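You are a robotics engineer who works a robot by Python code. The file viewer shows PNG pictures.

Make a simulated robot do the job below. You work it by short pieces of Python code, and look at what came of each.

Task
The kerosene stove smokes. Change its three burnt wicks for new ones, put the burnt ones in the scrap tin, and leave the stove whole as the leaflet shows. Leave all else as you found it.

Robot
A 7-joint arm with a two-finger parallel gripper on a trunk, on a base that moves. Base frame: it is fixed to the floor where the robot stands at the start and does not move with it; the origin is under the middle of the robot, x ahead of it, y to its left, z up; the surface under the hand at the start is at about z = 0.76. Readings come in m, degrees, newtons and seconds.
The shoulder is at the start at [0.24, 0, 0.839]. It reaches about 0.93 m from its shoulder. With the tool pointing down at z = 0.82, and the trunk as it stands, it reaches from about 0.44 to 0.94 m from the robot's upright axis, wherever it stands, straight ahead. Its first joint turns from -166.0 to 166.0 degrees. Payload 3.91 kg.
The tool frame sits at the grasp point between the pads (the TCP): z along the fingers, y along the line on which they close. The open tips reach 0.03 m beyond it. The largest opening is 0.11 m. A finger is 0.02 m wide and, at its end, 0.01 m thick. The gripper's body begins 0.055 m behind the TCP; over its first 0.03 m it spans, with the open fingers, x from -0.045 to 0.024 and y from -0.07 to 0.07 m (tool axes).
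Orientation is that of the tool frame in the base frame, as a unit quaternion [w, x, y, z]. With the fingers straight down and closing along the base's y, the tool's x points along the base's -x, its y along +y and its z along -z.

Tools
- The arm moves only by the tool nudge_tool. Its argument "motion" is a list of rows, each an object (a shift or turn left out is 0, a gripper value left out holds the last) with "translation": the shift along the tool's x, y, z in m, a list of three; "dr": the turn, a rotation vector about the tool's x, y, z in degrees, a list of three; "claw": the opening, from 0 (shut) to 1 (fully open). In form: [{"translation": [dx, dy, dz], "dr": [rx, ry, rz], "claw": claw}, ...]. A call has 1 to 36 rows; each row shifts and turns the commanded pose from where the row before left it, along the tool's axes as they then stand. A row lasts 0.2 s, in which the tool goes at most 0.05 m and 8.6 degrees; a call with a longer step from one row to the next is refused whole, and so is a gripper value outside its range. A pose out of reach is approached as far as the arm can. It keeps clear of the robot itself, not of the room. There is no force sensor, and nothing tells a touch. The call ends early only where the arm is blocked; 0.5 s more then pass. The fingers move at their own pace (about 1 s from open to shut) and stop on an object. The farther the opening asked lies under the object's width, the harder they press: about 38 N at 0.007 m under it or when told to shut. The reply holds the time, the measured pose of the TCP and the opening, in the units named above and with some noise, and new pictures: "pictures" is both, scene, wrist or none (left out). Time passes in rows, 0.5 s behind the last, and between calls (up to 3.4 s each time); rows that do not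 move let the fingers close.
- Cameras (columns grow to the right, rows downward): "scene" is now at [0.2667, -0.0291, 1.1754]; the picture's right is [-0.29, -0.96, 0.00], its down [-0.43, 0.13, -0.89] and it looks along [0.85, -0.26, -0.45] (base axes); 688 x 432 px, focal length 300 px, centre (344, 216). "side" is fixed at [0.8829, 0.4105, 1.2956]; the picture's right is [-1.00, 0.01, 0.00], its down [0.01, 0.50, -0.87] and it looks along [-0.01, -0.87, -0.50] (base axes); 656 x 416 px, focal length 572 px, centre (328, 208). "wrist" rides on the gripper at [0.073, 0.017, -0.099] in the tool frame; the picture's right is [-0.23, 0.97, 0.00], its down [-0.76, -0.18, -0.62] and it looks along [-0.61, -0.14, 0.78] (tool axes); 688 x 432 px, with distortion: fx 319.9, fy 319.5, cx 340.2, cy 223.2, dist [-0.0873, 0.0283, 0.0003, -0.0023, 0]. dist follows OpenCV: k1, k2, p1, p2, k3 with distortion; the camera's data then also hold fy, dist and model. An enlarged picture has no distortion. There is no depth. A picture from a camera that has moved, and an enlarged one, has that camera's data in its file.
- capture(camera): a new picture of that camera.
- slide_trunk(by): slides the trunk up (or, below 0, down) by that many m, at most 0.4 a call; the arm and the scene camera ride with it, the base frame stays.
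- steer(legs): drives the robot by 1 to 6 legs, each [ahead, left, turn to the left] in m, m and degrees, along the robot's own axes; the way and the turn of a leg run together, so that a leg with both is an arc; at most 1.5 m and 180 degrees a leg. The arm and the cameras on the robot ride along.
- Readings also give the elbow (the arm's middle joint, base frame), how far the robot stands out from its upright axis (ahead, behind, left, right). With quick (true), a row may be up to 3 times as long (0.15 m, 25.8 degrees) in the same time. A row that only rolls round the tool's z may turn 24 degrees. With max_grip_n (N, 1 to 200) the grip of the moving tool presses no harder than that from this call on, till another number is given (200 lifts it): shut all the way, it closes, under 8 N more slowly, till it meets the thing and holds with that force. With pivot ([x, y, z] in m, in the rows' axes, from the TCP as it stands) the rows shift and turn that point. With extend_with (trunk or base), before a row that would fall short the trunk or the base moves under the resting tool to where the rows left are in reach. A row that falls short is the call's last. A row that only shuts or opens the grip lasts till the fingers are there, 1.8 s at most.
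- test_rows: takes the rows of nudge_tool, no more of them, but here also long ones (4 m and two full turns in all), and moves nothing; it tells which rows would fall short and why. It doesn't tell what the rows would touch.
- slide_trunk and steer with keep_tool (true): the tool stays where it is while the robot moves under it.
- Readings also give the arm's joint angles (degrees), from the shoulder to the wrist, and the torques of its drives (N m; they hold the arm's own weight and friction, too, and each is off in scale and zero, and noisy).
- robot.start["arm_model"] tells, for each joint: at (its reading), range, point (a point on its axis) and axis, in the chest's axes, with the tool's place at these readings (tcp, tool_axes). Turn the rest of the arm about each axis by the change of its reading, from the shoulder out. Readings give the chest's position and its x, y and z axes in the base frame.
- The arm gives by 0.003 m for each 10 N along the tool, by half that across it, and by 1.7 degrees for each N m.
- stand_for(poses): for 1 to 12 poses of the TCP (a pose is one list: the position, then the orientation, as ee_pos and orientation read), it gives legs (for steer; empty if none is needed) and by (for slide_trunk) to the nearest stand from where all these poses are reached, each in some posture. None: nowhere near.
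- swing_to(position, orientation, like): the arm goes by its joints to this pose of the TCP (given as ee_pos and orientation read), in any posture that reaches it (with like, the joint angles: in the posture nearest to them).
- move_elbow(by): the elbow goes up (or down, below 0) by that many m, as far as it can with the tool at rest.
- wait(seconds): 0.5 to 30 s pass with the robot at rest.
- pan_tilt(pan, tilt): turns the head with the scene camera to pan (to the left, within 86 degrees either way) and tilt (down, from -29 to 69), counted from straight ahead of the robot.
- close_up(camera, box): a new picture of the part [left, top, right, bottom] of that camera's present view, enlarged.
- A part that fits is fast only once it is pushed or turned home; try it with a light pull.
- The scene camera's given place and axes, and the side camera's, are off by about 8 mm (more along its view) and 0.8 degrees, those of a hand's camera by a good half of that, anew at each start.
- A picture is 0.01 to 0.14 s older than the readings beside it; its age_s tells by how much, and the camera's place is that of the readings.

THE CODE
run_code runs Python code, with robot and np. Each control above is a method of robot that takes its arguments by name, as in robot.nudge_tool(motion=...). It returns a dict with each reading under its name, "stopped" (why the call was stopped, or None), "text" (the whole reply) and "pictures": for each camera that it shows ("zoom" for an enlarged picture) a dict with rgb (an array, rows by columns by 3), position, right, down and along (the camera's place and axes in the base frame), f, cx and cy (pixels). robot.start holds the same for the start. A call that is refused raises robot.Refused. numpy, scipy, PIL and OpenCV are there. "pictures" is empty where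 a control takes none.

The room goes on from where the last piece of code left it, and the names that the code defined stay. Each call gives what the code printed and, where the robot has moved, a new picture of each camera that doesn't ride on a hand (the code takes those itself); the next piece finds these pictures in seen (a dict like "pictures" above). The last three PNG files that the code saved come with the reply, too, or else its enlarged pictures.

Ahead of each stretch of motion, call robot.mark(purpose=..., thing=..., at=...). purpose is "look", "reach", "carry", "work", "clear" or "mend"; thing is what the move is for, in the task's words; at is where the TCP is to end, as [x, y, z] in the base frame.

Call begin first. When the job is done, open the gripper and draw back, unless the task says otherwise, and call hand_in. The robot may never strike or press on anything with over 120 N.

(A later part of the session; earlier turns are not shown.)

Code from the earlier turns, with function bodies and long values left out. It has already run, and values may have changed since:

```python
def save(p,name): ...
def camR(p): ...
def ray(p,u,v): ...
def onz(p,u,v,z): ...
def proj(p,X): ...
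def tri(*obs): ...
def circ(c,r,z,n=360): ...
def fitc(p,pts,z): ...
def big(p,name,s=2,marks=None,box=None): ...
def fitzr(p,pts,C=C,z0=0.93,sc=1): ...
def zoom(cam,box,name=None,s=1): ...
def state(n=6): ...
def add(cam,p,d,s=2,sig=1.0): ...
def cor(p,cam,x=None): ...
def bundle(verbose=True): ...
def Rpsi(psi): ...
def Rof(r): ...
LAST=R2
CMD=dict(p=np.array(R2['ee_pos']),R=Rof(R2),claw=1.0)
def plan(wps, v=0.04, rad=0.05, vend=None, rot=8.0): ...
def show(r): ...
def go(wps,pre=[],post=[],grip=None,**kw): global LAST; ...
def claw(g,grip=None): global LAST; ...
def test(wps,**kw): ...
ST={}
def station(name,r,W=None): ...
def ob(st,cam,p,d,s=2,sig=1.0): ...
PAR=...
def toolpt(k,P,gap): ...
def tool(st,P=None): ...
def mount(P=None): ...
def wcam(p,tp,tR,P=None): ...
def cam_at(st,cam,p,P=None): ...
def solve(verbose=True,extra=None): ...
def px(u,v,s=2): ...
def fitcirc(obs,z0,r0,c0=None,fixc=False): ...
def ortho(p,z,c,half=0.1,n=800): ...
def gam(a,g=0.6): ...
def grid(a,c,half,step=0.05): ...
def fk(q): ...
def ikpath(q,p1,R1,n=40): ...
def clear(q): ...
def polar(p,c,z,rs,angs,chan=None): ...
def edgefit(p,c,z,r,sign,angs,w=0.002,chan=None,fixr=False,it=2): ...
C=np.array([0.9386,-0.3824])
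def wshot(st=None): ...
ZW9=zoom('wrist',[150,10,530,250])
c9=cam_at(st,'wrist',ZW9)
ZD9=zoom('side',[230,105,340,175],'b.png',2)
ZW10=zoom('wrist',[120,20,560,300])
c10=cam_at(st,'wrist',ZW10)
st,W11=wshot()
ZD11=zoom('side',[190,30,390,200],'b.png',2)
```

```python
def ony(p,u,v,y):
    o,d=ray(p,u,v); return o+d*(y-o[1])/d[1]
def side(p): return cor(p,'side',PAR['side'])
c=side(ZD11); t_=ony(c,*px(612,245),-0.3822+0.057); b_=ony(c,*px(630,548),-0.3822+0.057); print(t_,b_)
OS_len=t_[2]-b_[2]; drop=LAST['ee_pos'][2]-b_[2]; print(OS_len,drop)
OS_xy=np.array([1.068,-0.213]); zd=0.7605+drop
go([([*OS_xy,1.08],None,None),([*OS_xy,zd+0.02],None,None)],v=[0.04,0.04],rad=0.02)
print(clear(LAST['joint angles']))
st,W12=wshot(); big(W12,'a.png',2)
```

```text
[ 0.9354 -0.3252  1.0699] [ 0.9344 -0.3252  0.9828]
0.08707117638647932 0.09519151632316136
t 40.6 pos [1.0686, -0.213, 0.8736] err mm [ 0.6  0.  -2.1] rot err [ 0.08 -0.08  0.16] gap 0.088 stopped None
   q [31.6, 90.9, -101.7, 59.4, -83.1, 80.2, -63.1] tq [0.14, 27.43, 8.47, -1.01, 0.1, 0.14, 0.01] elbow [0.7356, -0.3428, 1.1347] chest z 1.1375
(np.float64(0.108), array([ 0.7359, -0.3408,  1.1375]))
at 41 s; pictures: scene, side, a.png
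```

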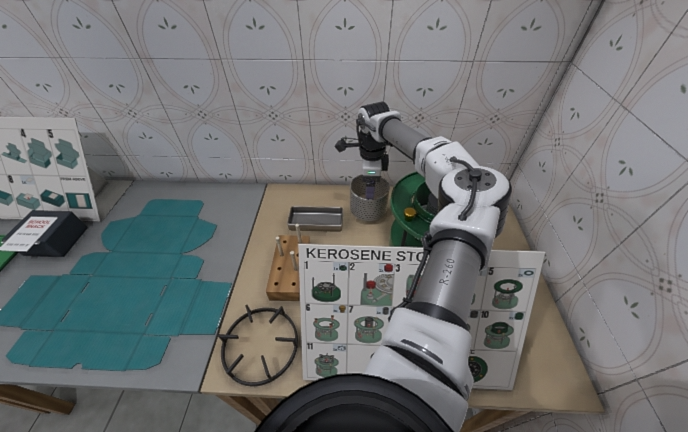

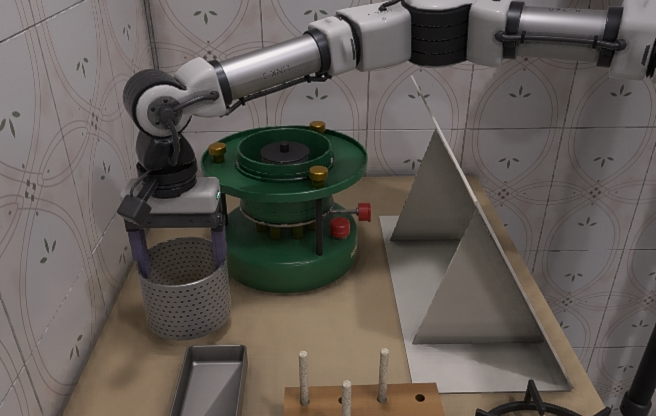

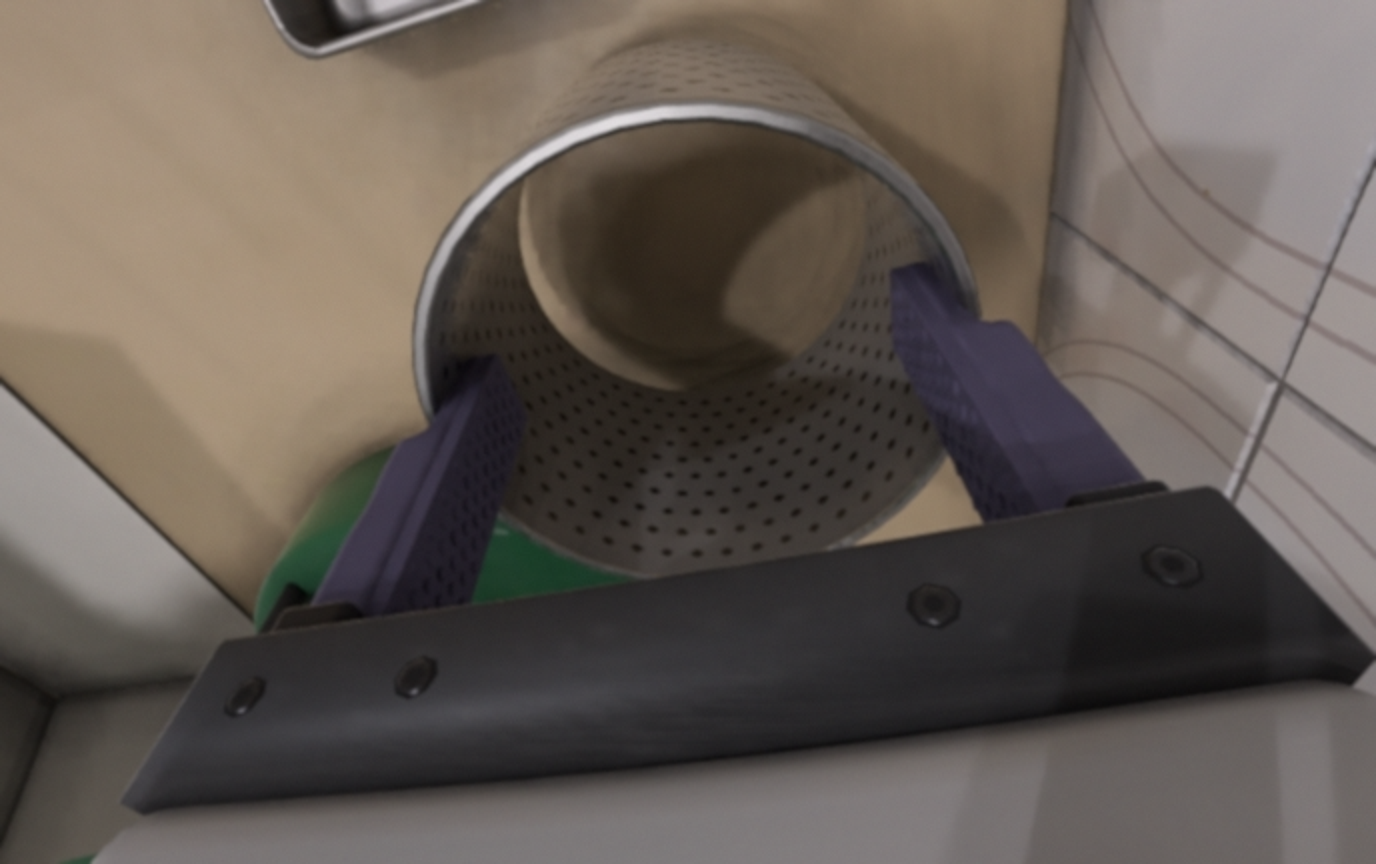

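```python
go([([*OS_xy,zd+0.0005],None,None)],v=0.014)
OS_down=CMD['p'].copy()
robot.mark(purpose='clear',thing='outer perforated sleeve',at=[1.068,-0.213,0.90])
claw(0.70)
c=side(ZD11)
print('lip top outer',fitcirc([(c,[(386,645),(878,630),(630,733),(470,710)],2),(side(ZD9),[(55,680),(1252,650)],2)],0.933,0.0765,fixc=True))
print('lip foot',onz(c,*px(630,747),0.929), ony(c,*px(630,747),C[1]+0.0765), ony(c,*px(630,733),C[1]+0.0765),ony(c,*px(630,660),C[1]+0.0705))
Zl=zoom('side',[232,135,342,205],'a.png',2)
```

```text
t 41.6 pos [1.068, -0.2122, 0.8554] err mm [ 0.   0.8 -0.8] rot err [ 0.08 -0.08  0.16] gap 0.088 stopped None
   q [31.4, 89.5, -102.5, 59.1, -83.8, 78.8, -63.2] tq [0.28, 26.32, 8.31, -1.49, -0.03, 0.03, -0.01] elbow [0.7329, -0.344, 1.127] chest z 1.1375
t 43.2 pos [1.0658, -0.2109, 0.8537] err mm [-2.2  2.1 -2.5] rot err [ 0.08 -0.08  0.16] gap 0.0772 stopped None
   q [31.4, 89.4, -102.5, 59.0, -83.9, 78.8, -63.2] tq [0.19, 25.61, 7.69, -1.42, 0.01, 0.04, -0.01] elbow [0.7369, -0.3419, 1.1255] chest z 1.1375
lip top outer (array([ 0.9344,  0.076 ,  0.9386, -0.3824]), np.float64(1.1))
lip foot [ 0.9359 -0.3075  0.929 ] [ 0.9358 -0.3059  0.9298] [ 0.9356 -0.3059  0.9343] [ 0.935  -0.3119  0.9543]
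at 43 s; pictures: scene, side, a.png
```

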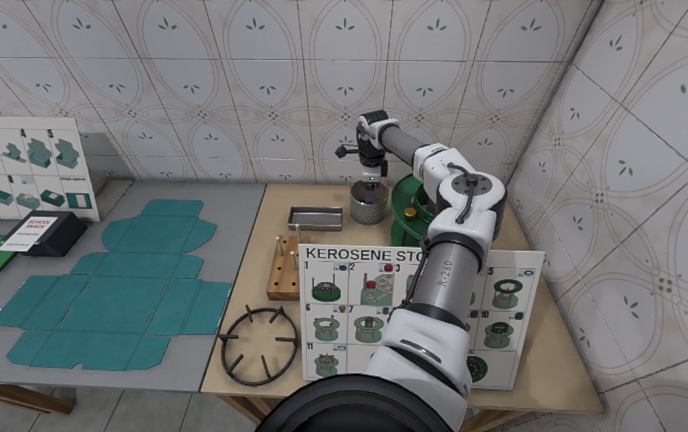

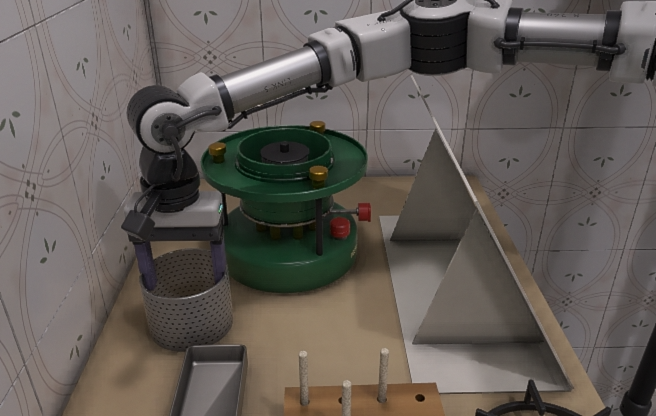

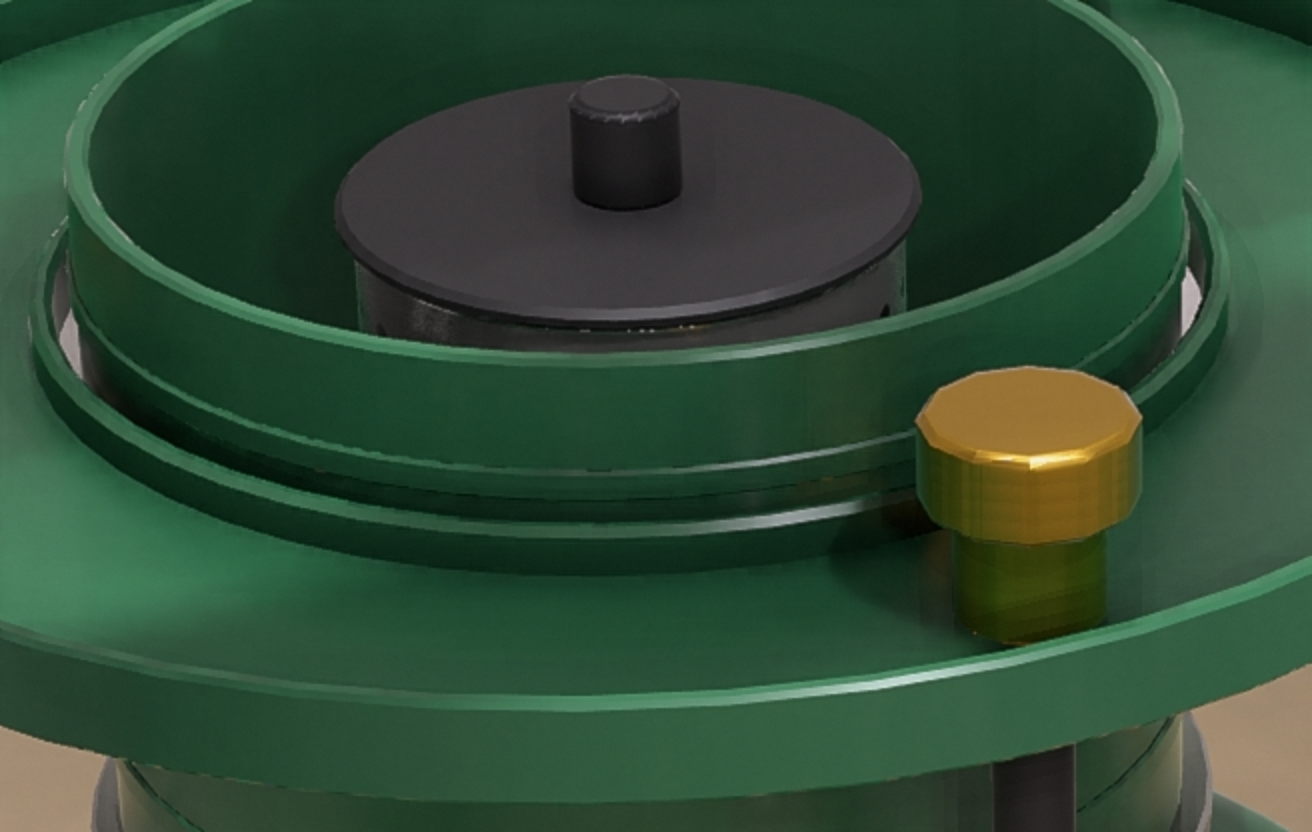

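```python
robot.mark(purpose='reach',thing='green casing of the stove',at=[0.870,-0.3826,0.967])
go([([1.068,-0.213,0.90],None,None),([1.065,-0.213,1.015],None,0.18),([0.870,-0.3828,1.02],None,None),([0.870,-0.3828,0.9672],None,None)],v=[0.03,0.045,0.045,0.02],rad=[0.0,0.035,0.03])
st,W13=wshot()
ZW13=zoom('wrist',[250,0,688,275]); c13=cam_at(st,'wrist',ZW13)
big(c13,'a.png',2,marks=[(circ(C,0.0705,0.953,90),'yellow'),(circ(C,0.0675,0.953,90),'red')])
print('lid',edgefit(c13,C,0.9438,0.036,-1,np.arange(-180,180,3)))
ZD13=zoom('side',[275,110,385,180],'b.png',2)
```

```text
t 46.3 pos [0.869, -0.3825, 0.9666] err mm [-1.   0.3 -0.6] rot err [0.   0.   0.16] gap 0.0195 stopped None
   q [75.0, 101.9, -94.7, 103.5, -79.3, 82.7, -62.9] tq [0.77, 18.72, 9.5, -1.52, -0.08, -0.07, 0.06] elbow [0.5351, -0.5155, 1.2104] chest z 1.139
lid (array([ 0.9391, -0.384 ]), 0.03678, np.float64(0.15), 120)
at 46 s; pictures: scene, side, a.png, b.png
```

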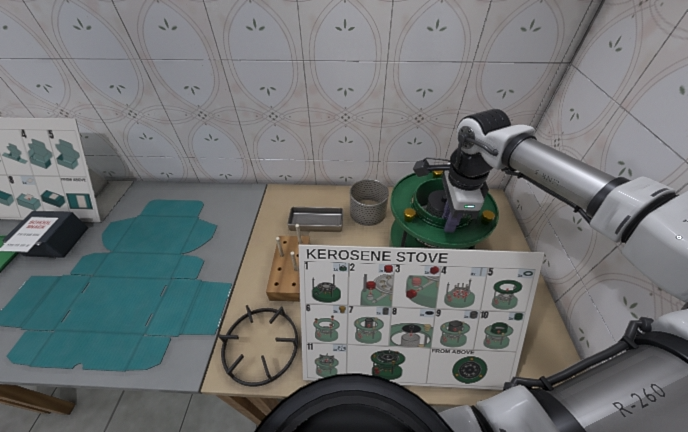

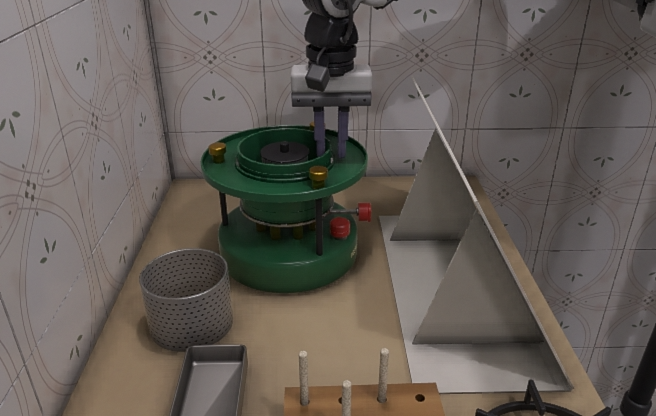

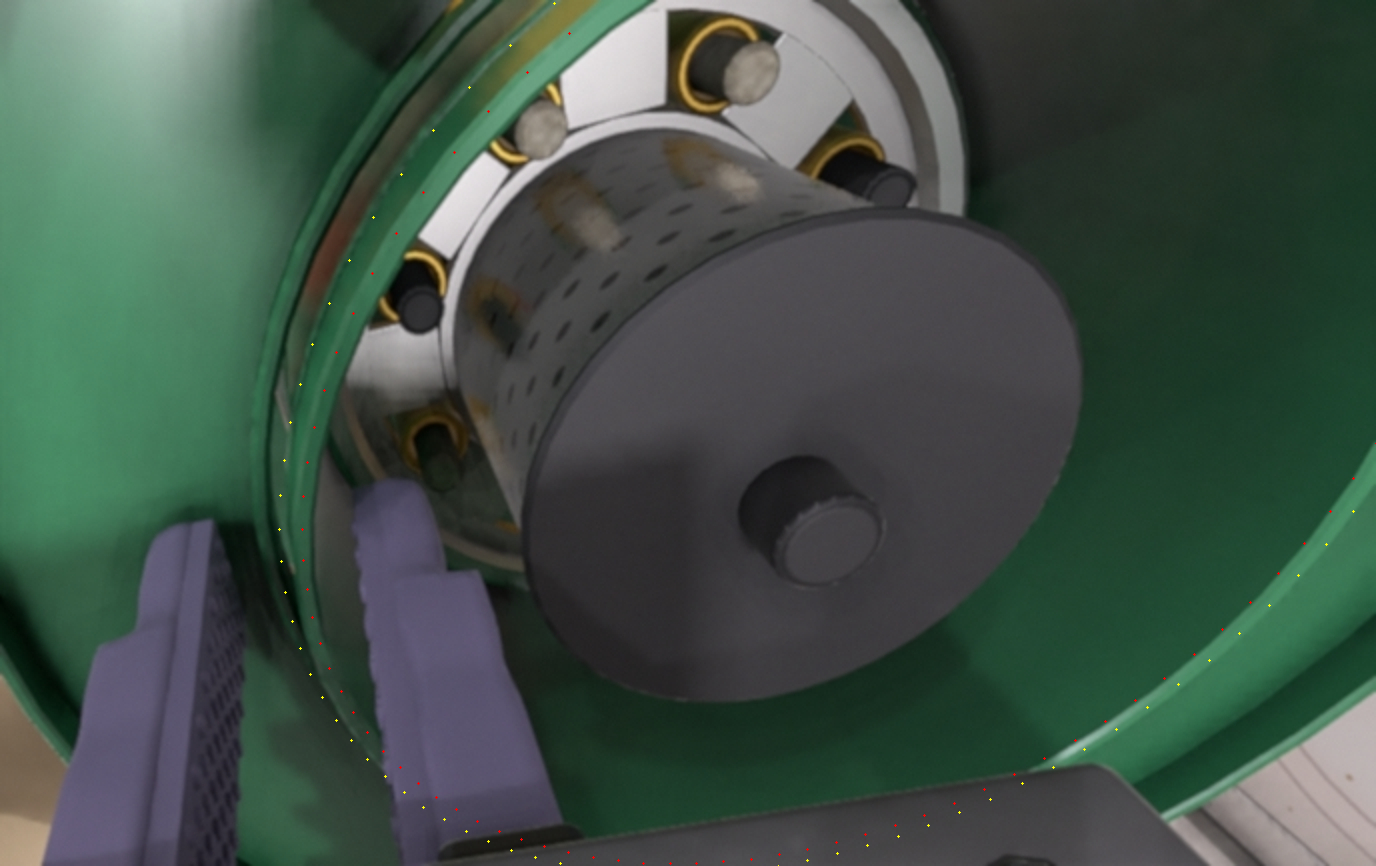

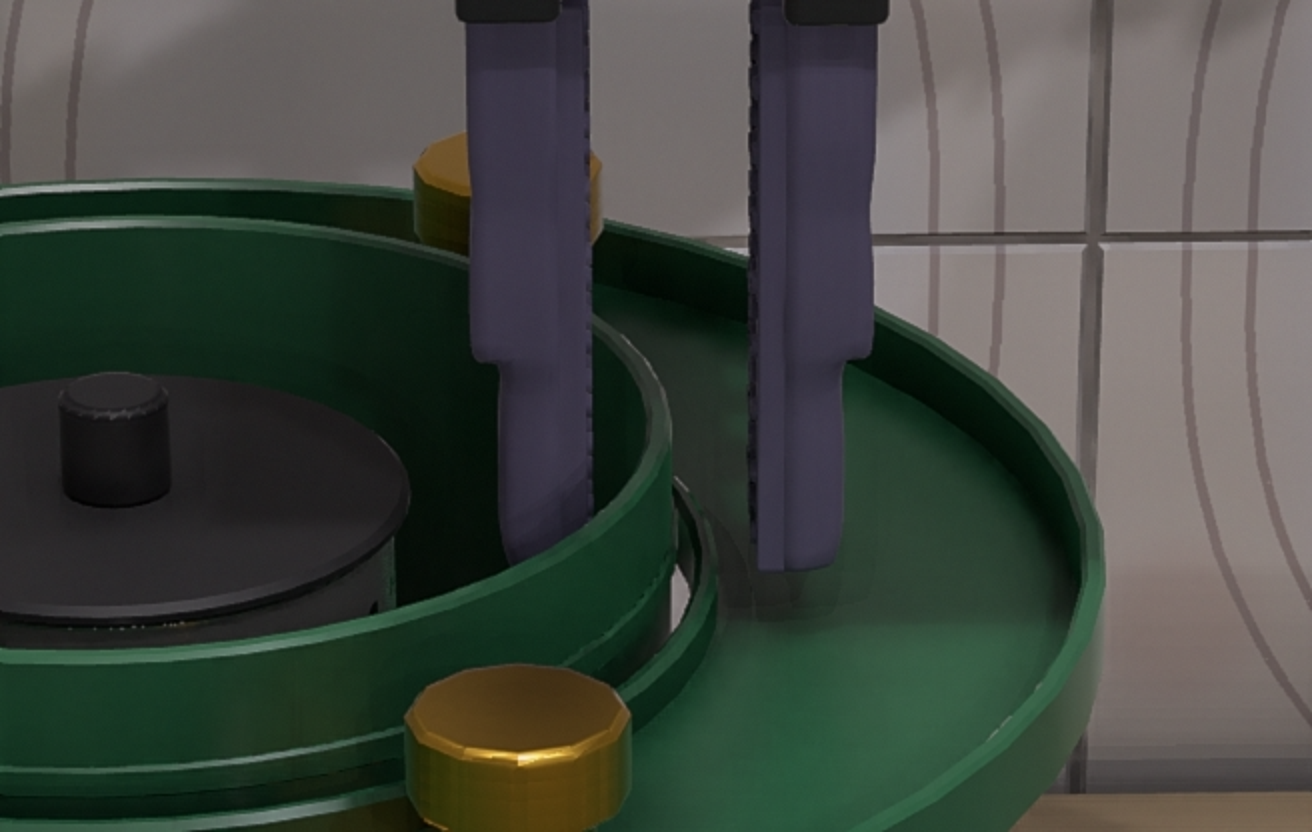

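```python
go([([0.8718,-0.3828,0.9672],None,0.08)])
claw(0.0)
CS_cmd=CMD['p'].copy()
ZD14=zoom('side',[230,110,385,210])
robot.mark(purpose='carry',thing='green casing, to the table between stove and wick block',at=[0.872,-0.089,0.872])
go([([0.8718,-0.3828,0.985],None,None),([0.8718,-0.3828,1.095],None,None)],v=[0.012,0.035],rad=0.005)
st,W15=wshot(); big(W15,'a.png',2); stCS=st
ZD15=zoom('side',[190,30,390,200],'b.png',2)
```

```text
t 47.0 pos [0.8712, -0.3829, 0.9684] err mm [-0.6 -0.1  1.2] rot err [0.   0.   0.16] gap 0.0095 stopped None
   q [74.7, 101.9, -94.7, 103.0, -79.3, 82.9, -63.1] tq [0.3, 19.19, 9.91, -1.23, 0.05, 0.06, 0.03] elbow [0.538, -0.5128, 1.2108] chest z 1.139
t 47.8 pos [0.8712, -0.383, 0.9684] err mm [-0.6 -0.2  1.2] rot err [0.   0.   0.08] gap 0.0032 stopped None
   q [74.7, 101.9, -94.7, 103.1, -79.3, 82.8, -63.0] tq [-0.08, 19.15, 9.47, -1.88, 0.15, 0.09, -0.05] elbow [0.538, -0.5128, 1.2108] chest z 1.139
t 49.5 pos [0.8708, -0.3815, 1.0955] err mm [-1.   1.3  0.5] rot err [0.08 0.24 0.16] gap 0.0032 stopped None
   q [75.0, 110.6, -84.0, 97.7, -68.6, 93.1, -65.9] tq [-0.11, 19.13, 9.78, -4.0, -0.02, 0.08, -0.05] elbow [0.5298, -0.4988, 1.2706] chest z 1.1389
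at 49 s; pictures: scene, side, a.png, b.png
```

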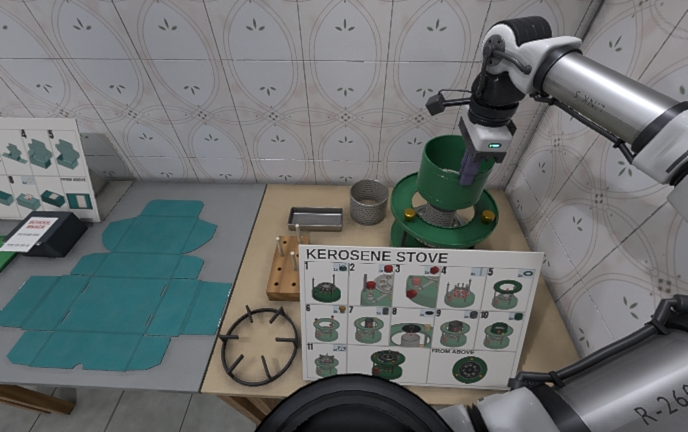

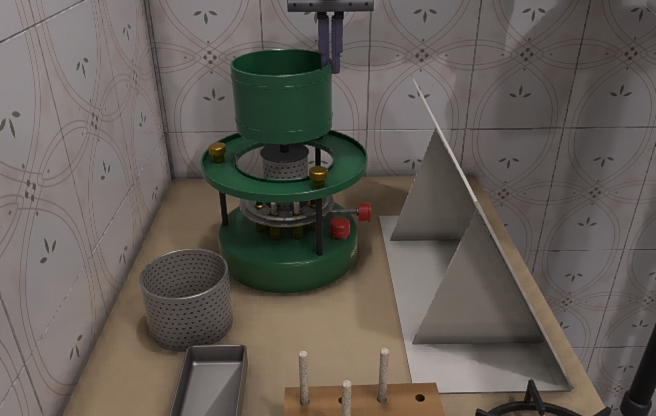

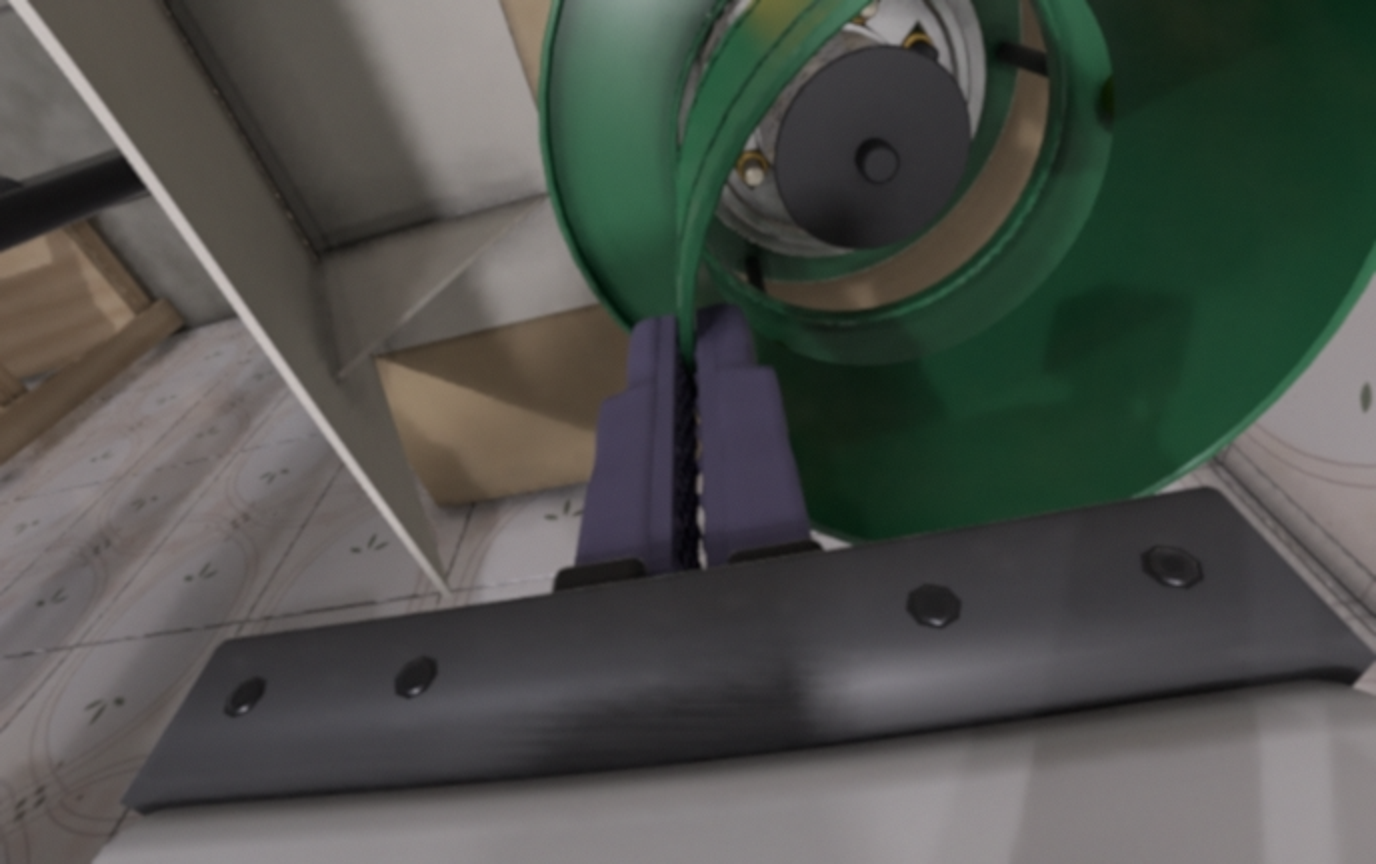

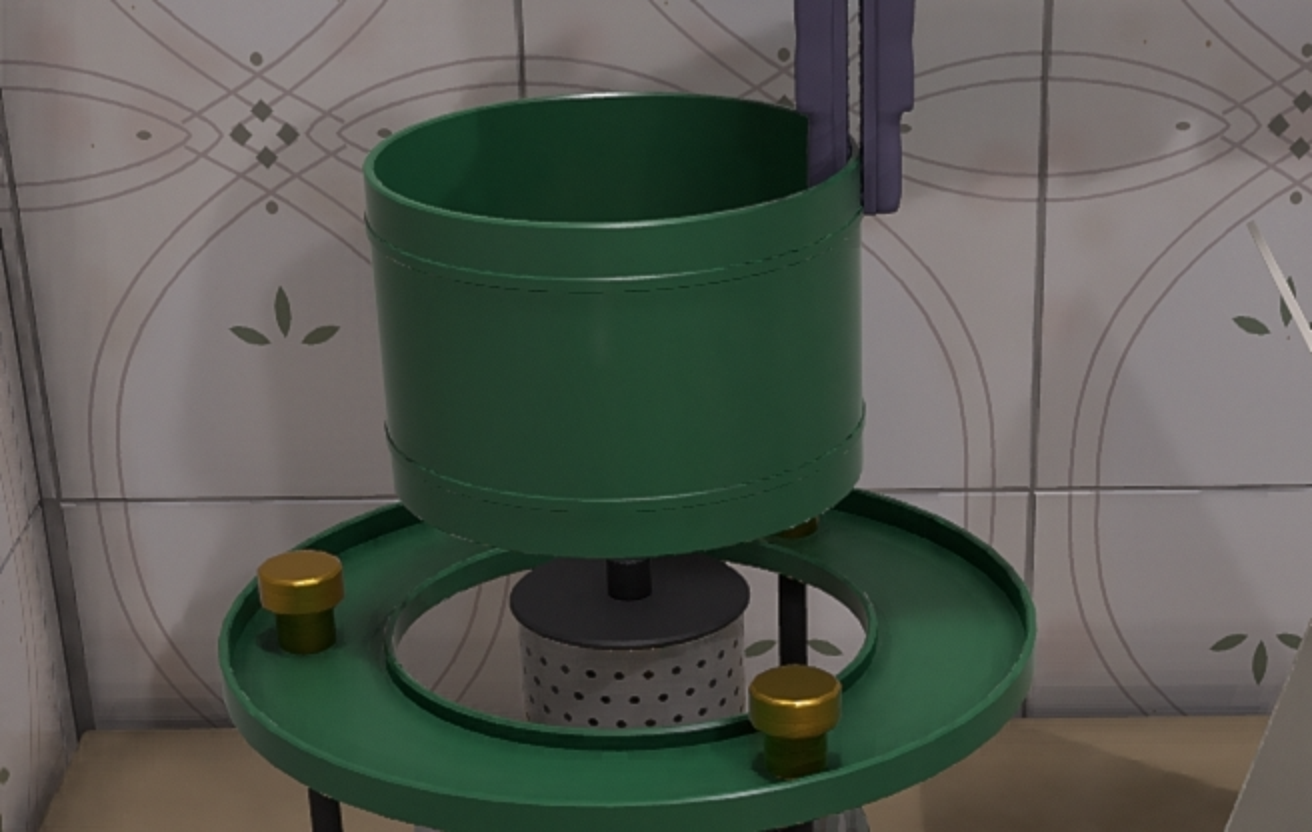

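```python
c=side(ZD15); t_=ony(c,*px(605,227),-0.3822+0.0705); b_=ony(c,*px(620,558),-0.3822+0.0705); print(t_,b_)
CS_len=t_[2]-b_[2]; dropC=CMD['p'][2]-b_[2]; print(CS_len,dropC)
Zw=zoom('side',[232,185,342,245],'b.png',2); Zw0=Zw
CS_c=np.array([0.872,-0.160]); a=np.radians(100); CS_t=CS_c+0.0686*np.array([np.cos(a),np.sin(a)]); zc=0.7605+dropC
go([([*CS_t,1.09],-170,None),([*CS_t,zc+0.015],None,None)],v=[0.04,0.04],rad=0.025,rot=8)
print(clear(LAST['joint angles']))
st,W16=wshot(); big(W16,'a.png',2)
```

```text
[ 0.9361 -0.3117  1.0788] [ 0.9364 -0.3117  0.9856]
0.09321295197024693 0.10941079241484064
t 53.2 pos [0.8586, -0.0928, 0.8843] err mm [-1.5 -0.4 -0.6] rot err [ 0.35 -0.08  0.44] gap 0.0032 stopped None
   q [43.4, 96.3, -102.1, 112.3, -88.5, 76.1, 57.4] tq [0.4, 18.63, 9.91, 0.23, -0.14, 0.07, 0.01] elbow [0.6973, -0.4053, 1.1715] chest z 1.1394
(np.float64(0.11), array([ 0.6956, -0.403 ,  1.1711]))
at 53 s; pictures: scene, side, b.png, a.png
```

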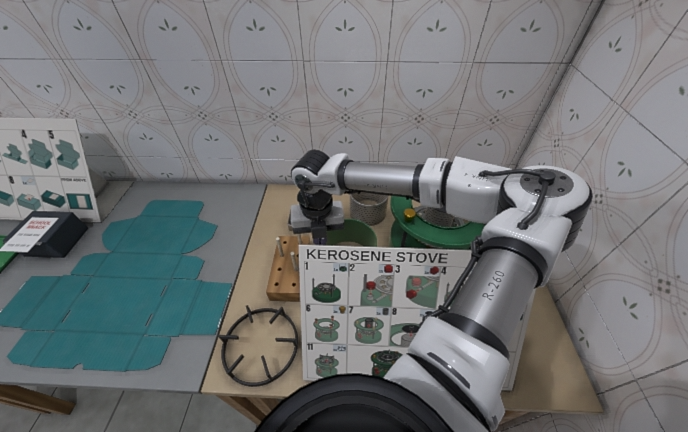

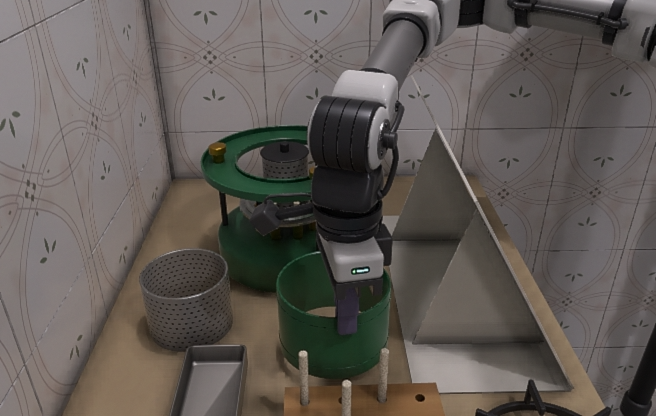

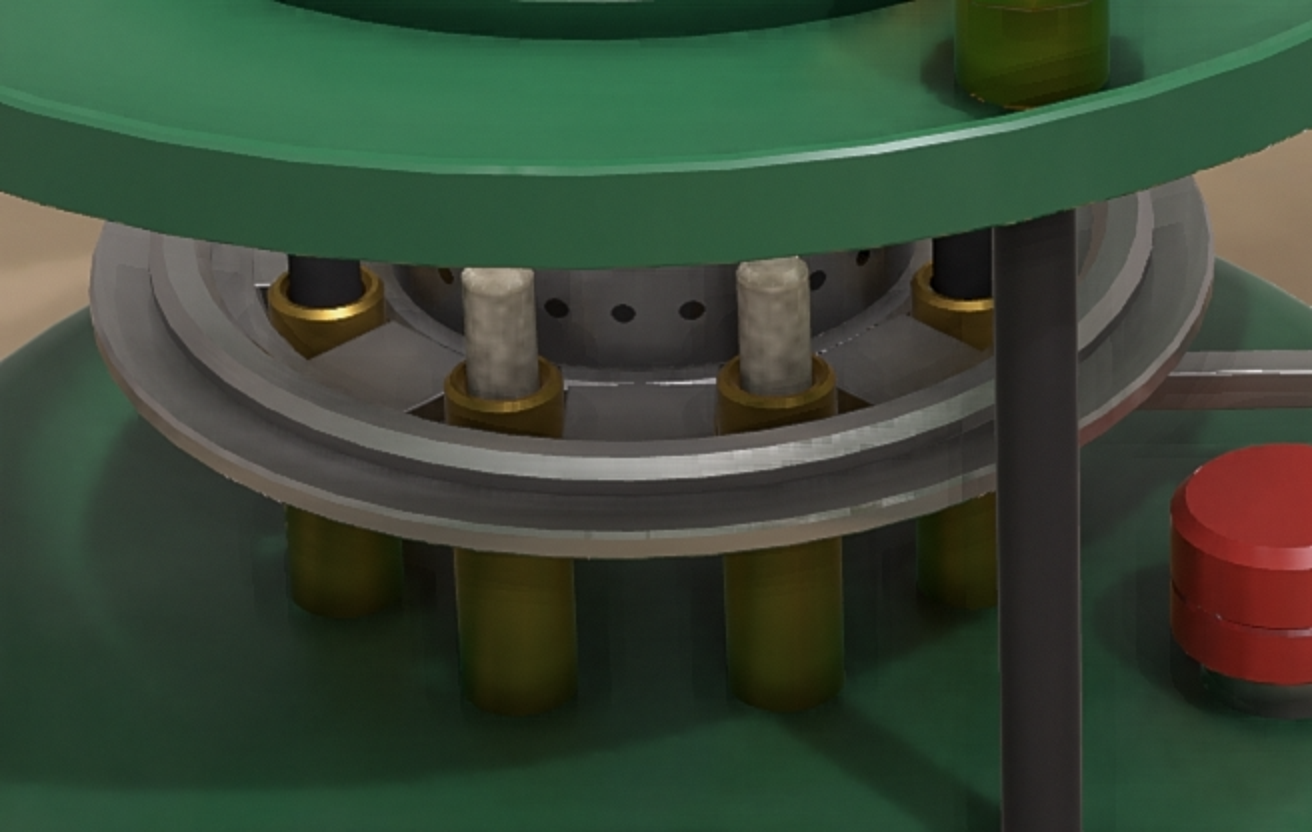

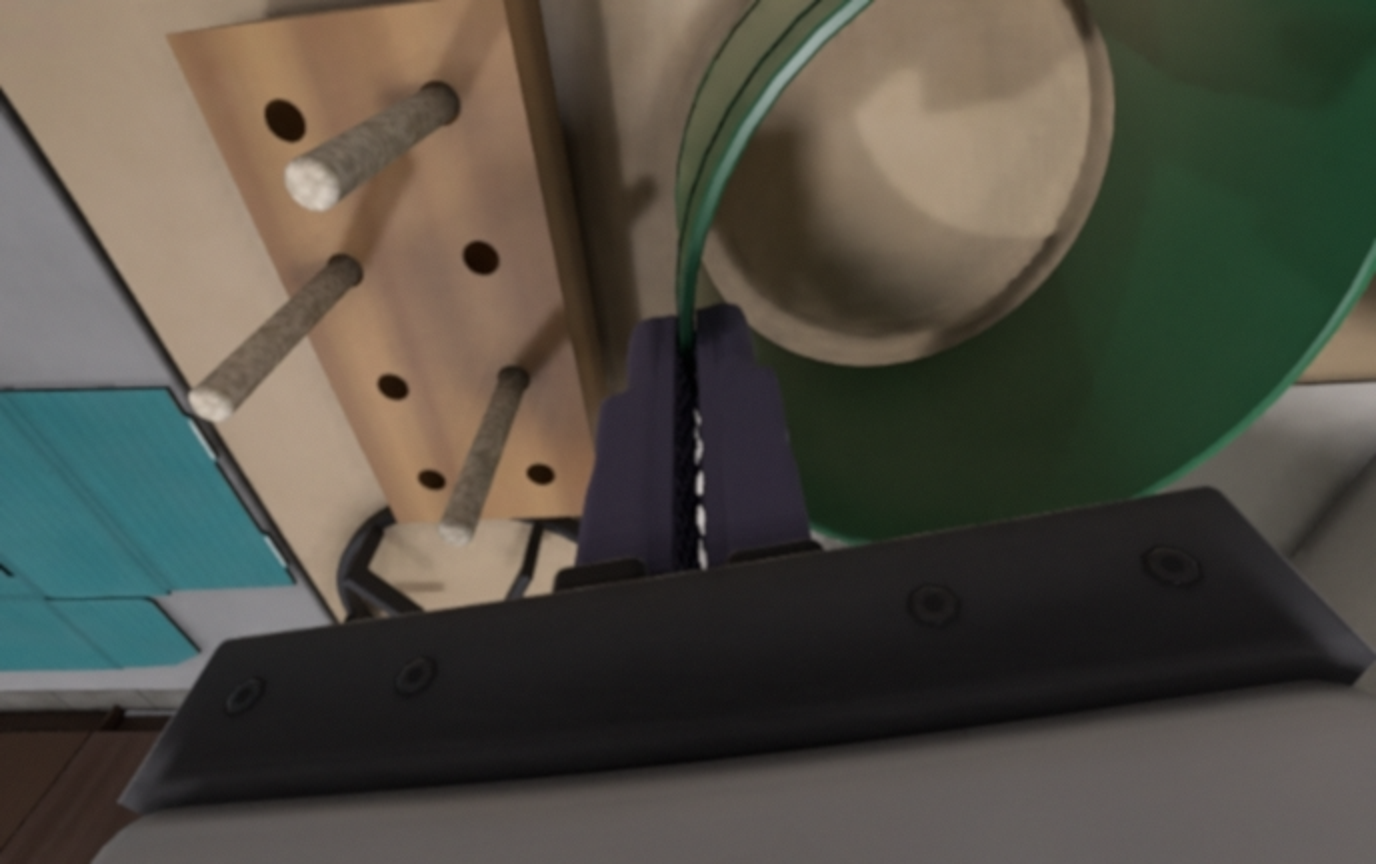

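```python
ob(st,'wrist',W16,dict(wC=(312,184),wB=(210,404),wA=(455,533),h4=(285,120),h7=(481,257),h2=(393,386),h1=(432,479)),sig=0.6)
go([([*CS_t,zc-0.0003],None,None)],v=0.012)
CS_down=CMD['p'].copy()
robot.mark(purpose='clear',thing='green casing',at=[CS_t[0],CS_t[1],0.92])
claw(0.2)
robot.mark(purpose='reach',thing='lid of the inner sleeve',at=[0.9386,-0.3826,0.977])
go([([*CS_t,0.91],None,None),([0.875,-0.13,1.03],-150,0.29),([0.9388,-0.3828,1.03],-90,None),([0.9388,-0.3828,1.0],None,None)],v=[0.03,0.045,0.045,0.02],rad=[0.01,0.06,0.025])
st,W17=wshot()
ZW17=zoom('wrist',[190,0,490,230]); c17=cam_at(st,'wrist',ZW17)
print('lid',edgefit(c17,C,0.9438,0.036,-1,np.arange(20,160,3)))
big(c17,'a.png',2,marks=[(circ(C,0.036,0.9438,90),'yellow')])
ZD17=zoom('side',[230,105,340,185],'b.png',2)
```

```text
t 54.0 pos [0.8591, -0.0919, 0.8679] err mm [-1.   0.5 -1.7] rot err [0.   0.   0.44] gap 0.0032 stopped None
   q [42.8, 95.4, -103.8, 111.8, -90.1, 75.2, 57.8] tq [0.53, 19.1, 10.35, 0.23, -0.17, 0.12, 0.04] elbow [0.6967, -0.4019, 1.1673] chest z 1.1393
t 54.8 pos [0.8591, -0.0919, 0.868] err mm [-1.   0.5 -1.6] rot err [ 0.11  0.01 -0.13] gap 0.0221 stopped None
   q [42.8, 95.4, -103.8, 111.8, -90.1, 75.2, 58.3] tq [-0.09, 18.59, 8.91, -0.39, -0.03, 0.11, 0.0] elbow [0.6967, -0.4046, 1.1643] chest z 1.1394
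t 58.0 pos [0.9381, -0.3822, 0.9988] err mm [-0.7  0.6 -1.2] rot err [ 0.   -0.16  0.32] gap 0.0322 stopped None
   q [64.7, 96.6, -87.2, 87.8, -83.5, 92.9, -67.1] tq [0.93, 21.77, 9.58, -0.19, -0.04, 0.01, 0.05] elbow [0.5945, -0.4912, 1.181] chest z 1.1372
lid (array([ 0.9388, -0.3843]), 0.03606, np.float64(0.06), 47)
at 58 s; pictures: scene, side, a.png, b.png
```

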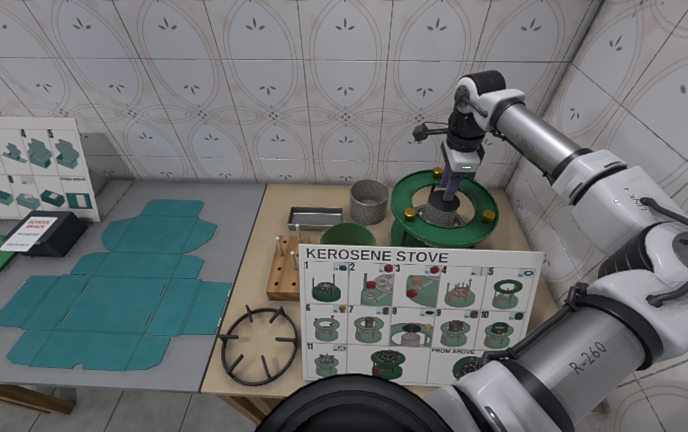

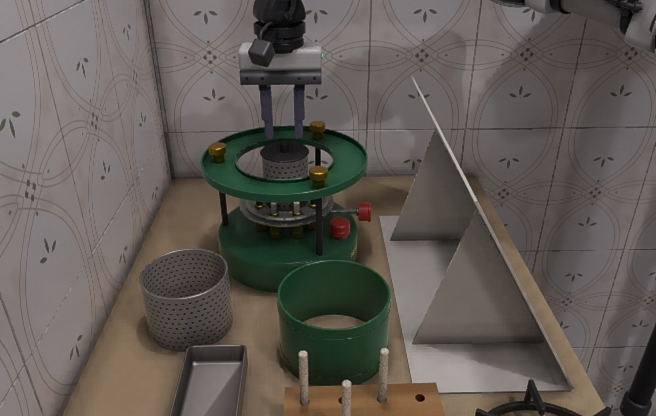

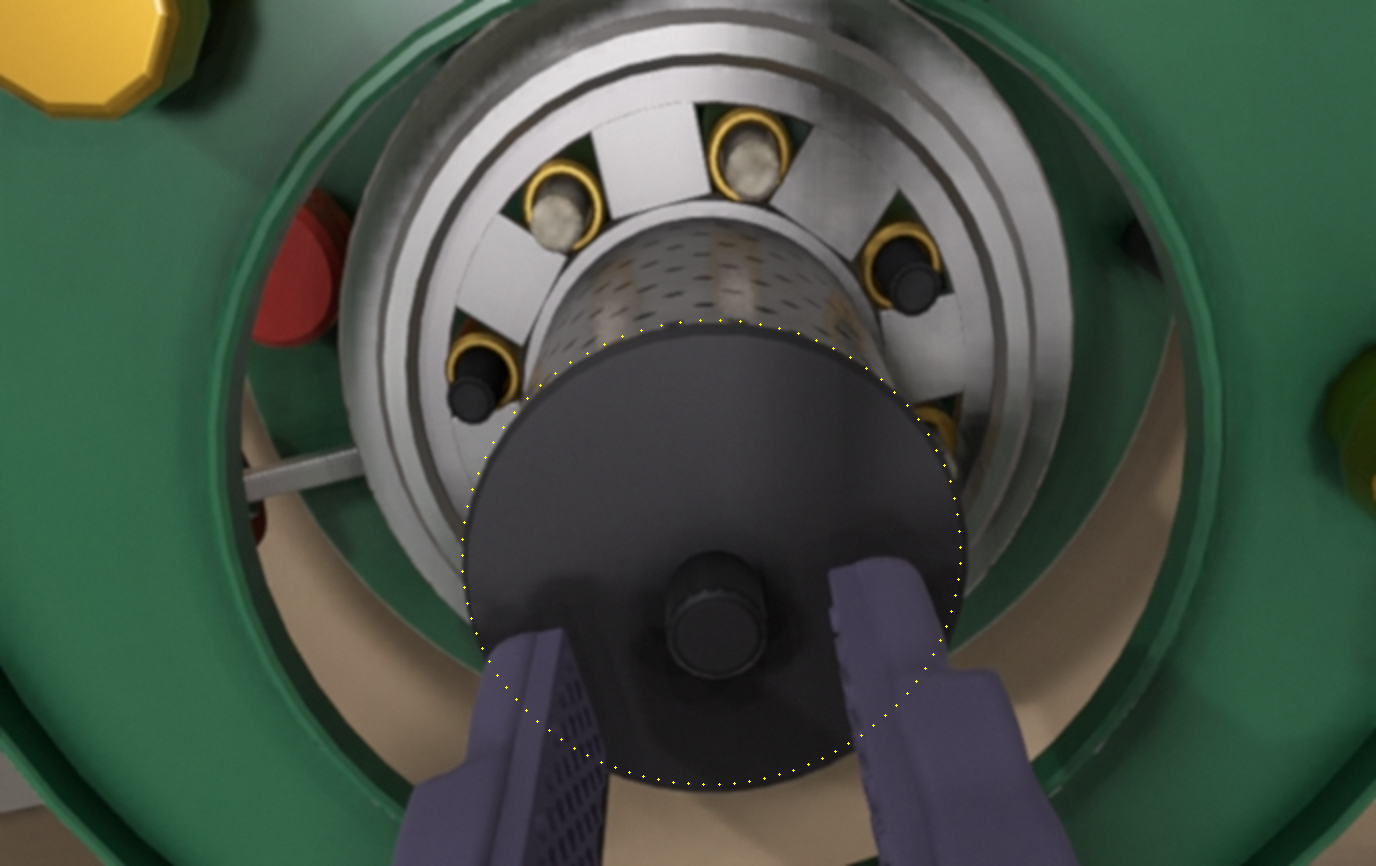

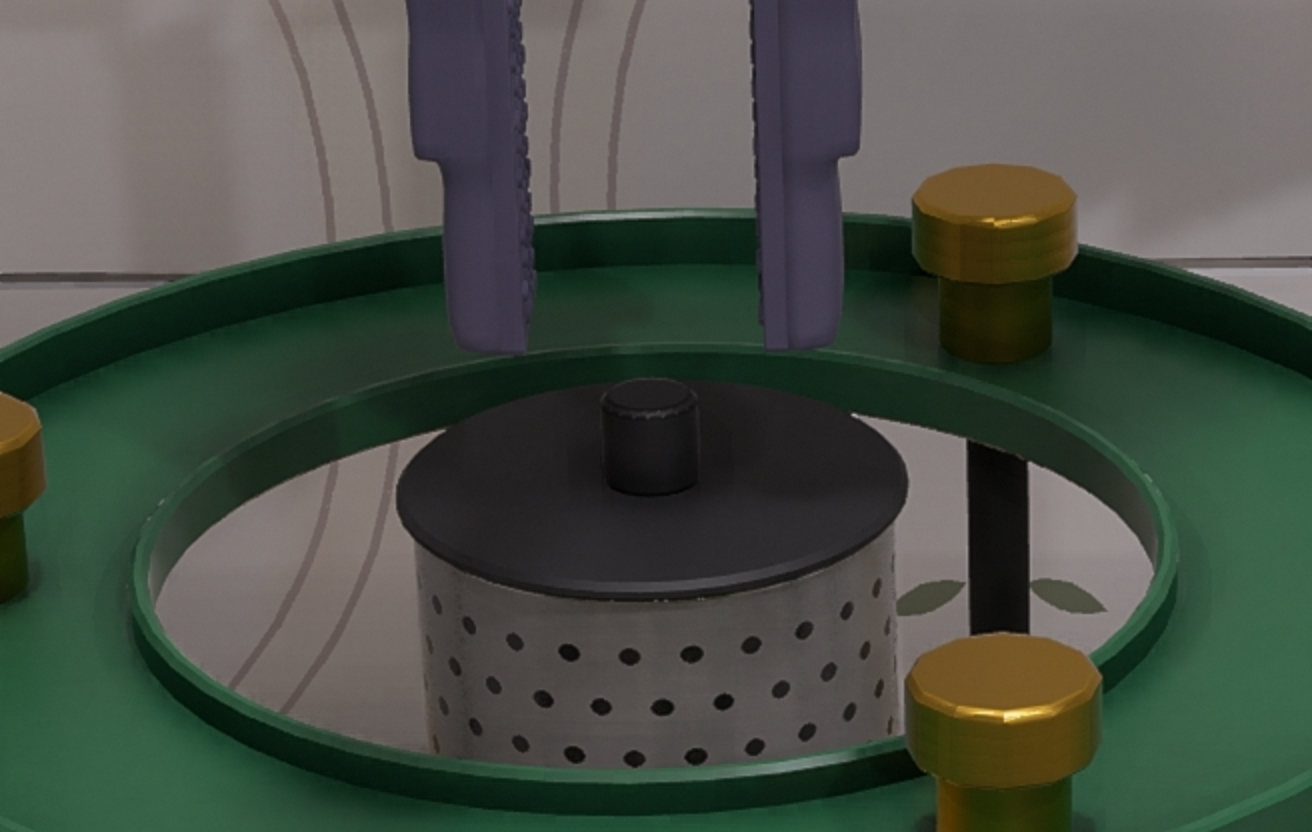

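```python
go([([0.9391,-0.3838,0.9768],None,0.2)],v=0.014)
claw(0.0,grip=20)
LID_cmd=CMD['p'].copy()
ZWl0=zoom('wrist',[120,20,560,300]); stl0,_=wshot()
robot.mark(purpose='carry',thing='lid of the inner sleeve, to the table left of the wick block',at=[0.935,0.082,0.80])
go([([0.9391,-0.3838,1.022],None,None)],v=0.02)
st,W18=wshot()
ZD18=zoom('side',[230,95,340,185],'b.png',2)
ZW18=zoom('wrist',[120,0,560,280],'a.png',2)
```

```text
t 59.0 pos [0.939, -0.3833, 0.9758] err mm [-0.1  0.5 -1. ] rot err [ 0.   -0.16  0.32] gap 0.0222 stopped None
   q [64.9, 95.0, -88.9, 88.2, -85.1, 91.1, -67.1] tq [0.85, 21.96, 9.8, -0.44, 0.02, 0.07, -0.03] elbow [0.5961, -0.4903, 1.1704] chest z 1.1373
t 60.2 pos [0.939, -0.3834, 0.9759] err mm [-0.1  0.4 -0.9] rot err [ 0.   -0.16  0.32] gap 0.0131 stopped None
   q [64.9, 95.0, -88.9, 88.2, -85.1, 91.1, -67.1] tq [0.23, 21.47, 9.63, -0.52, 0.07, 0.1, 0.01] elbow [0.5961, -0.4903, 1.1704] chest z 1.1372
t 61.4 pos [0.9378, -0.3828, 1.0199] err mm [-1.3  1.  -2.1] rot err [ 0.   -0.16  0.32] gap 0.013 stopped None
   q [64.6, 98.3, -85.9, 86.9, -81.8, 94.4, -67.6] tq [0.17, 22.16, 9.98, -0.68, 0.09, 0.06, -0.01] elbow [0.5942, -0.4885, 1.1909] chest z 1.1372
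at 61 s; pictures: scene, side, b.png, a.png
```

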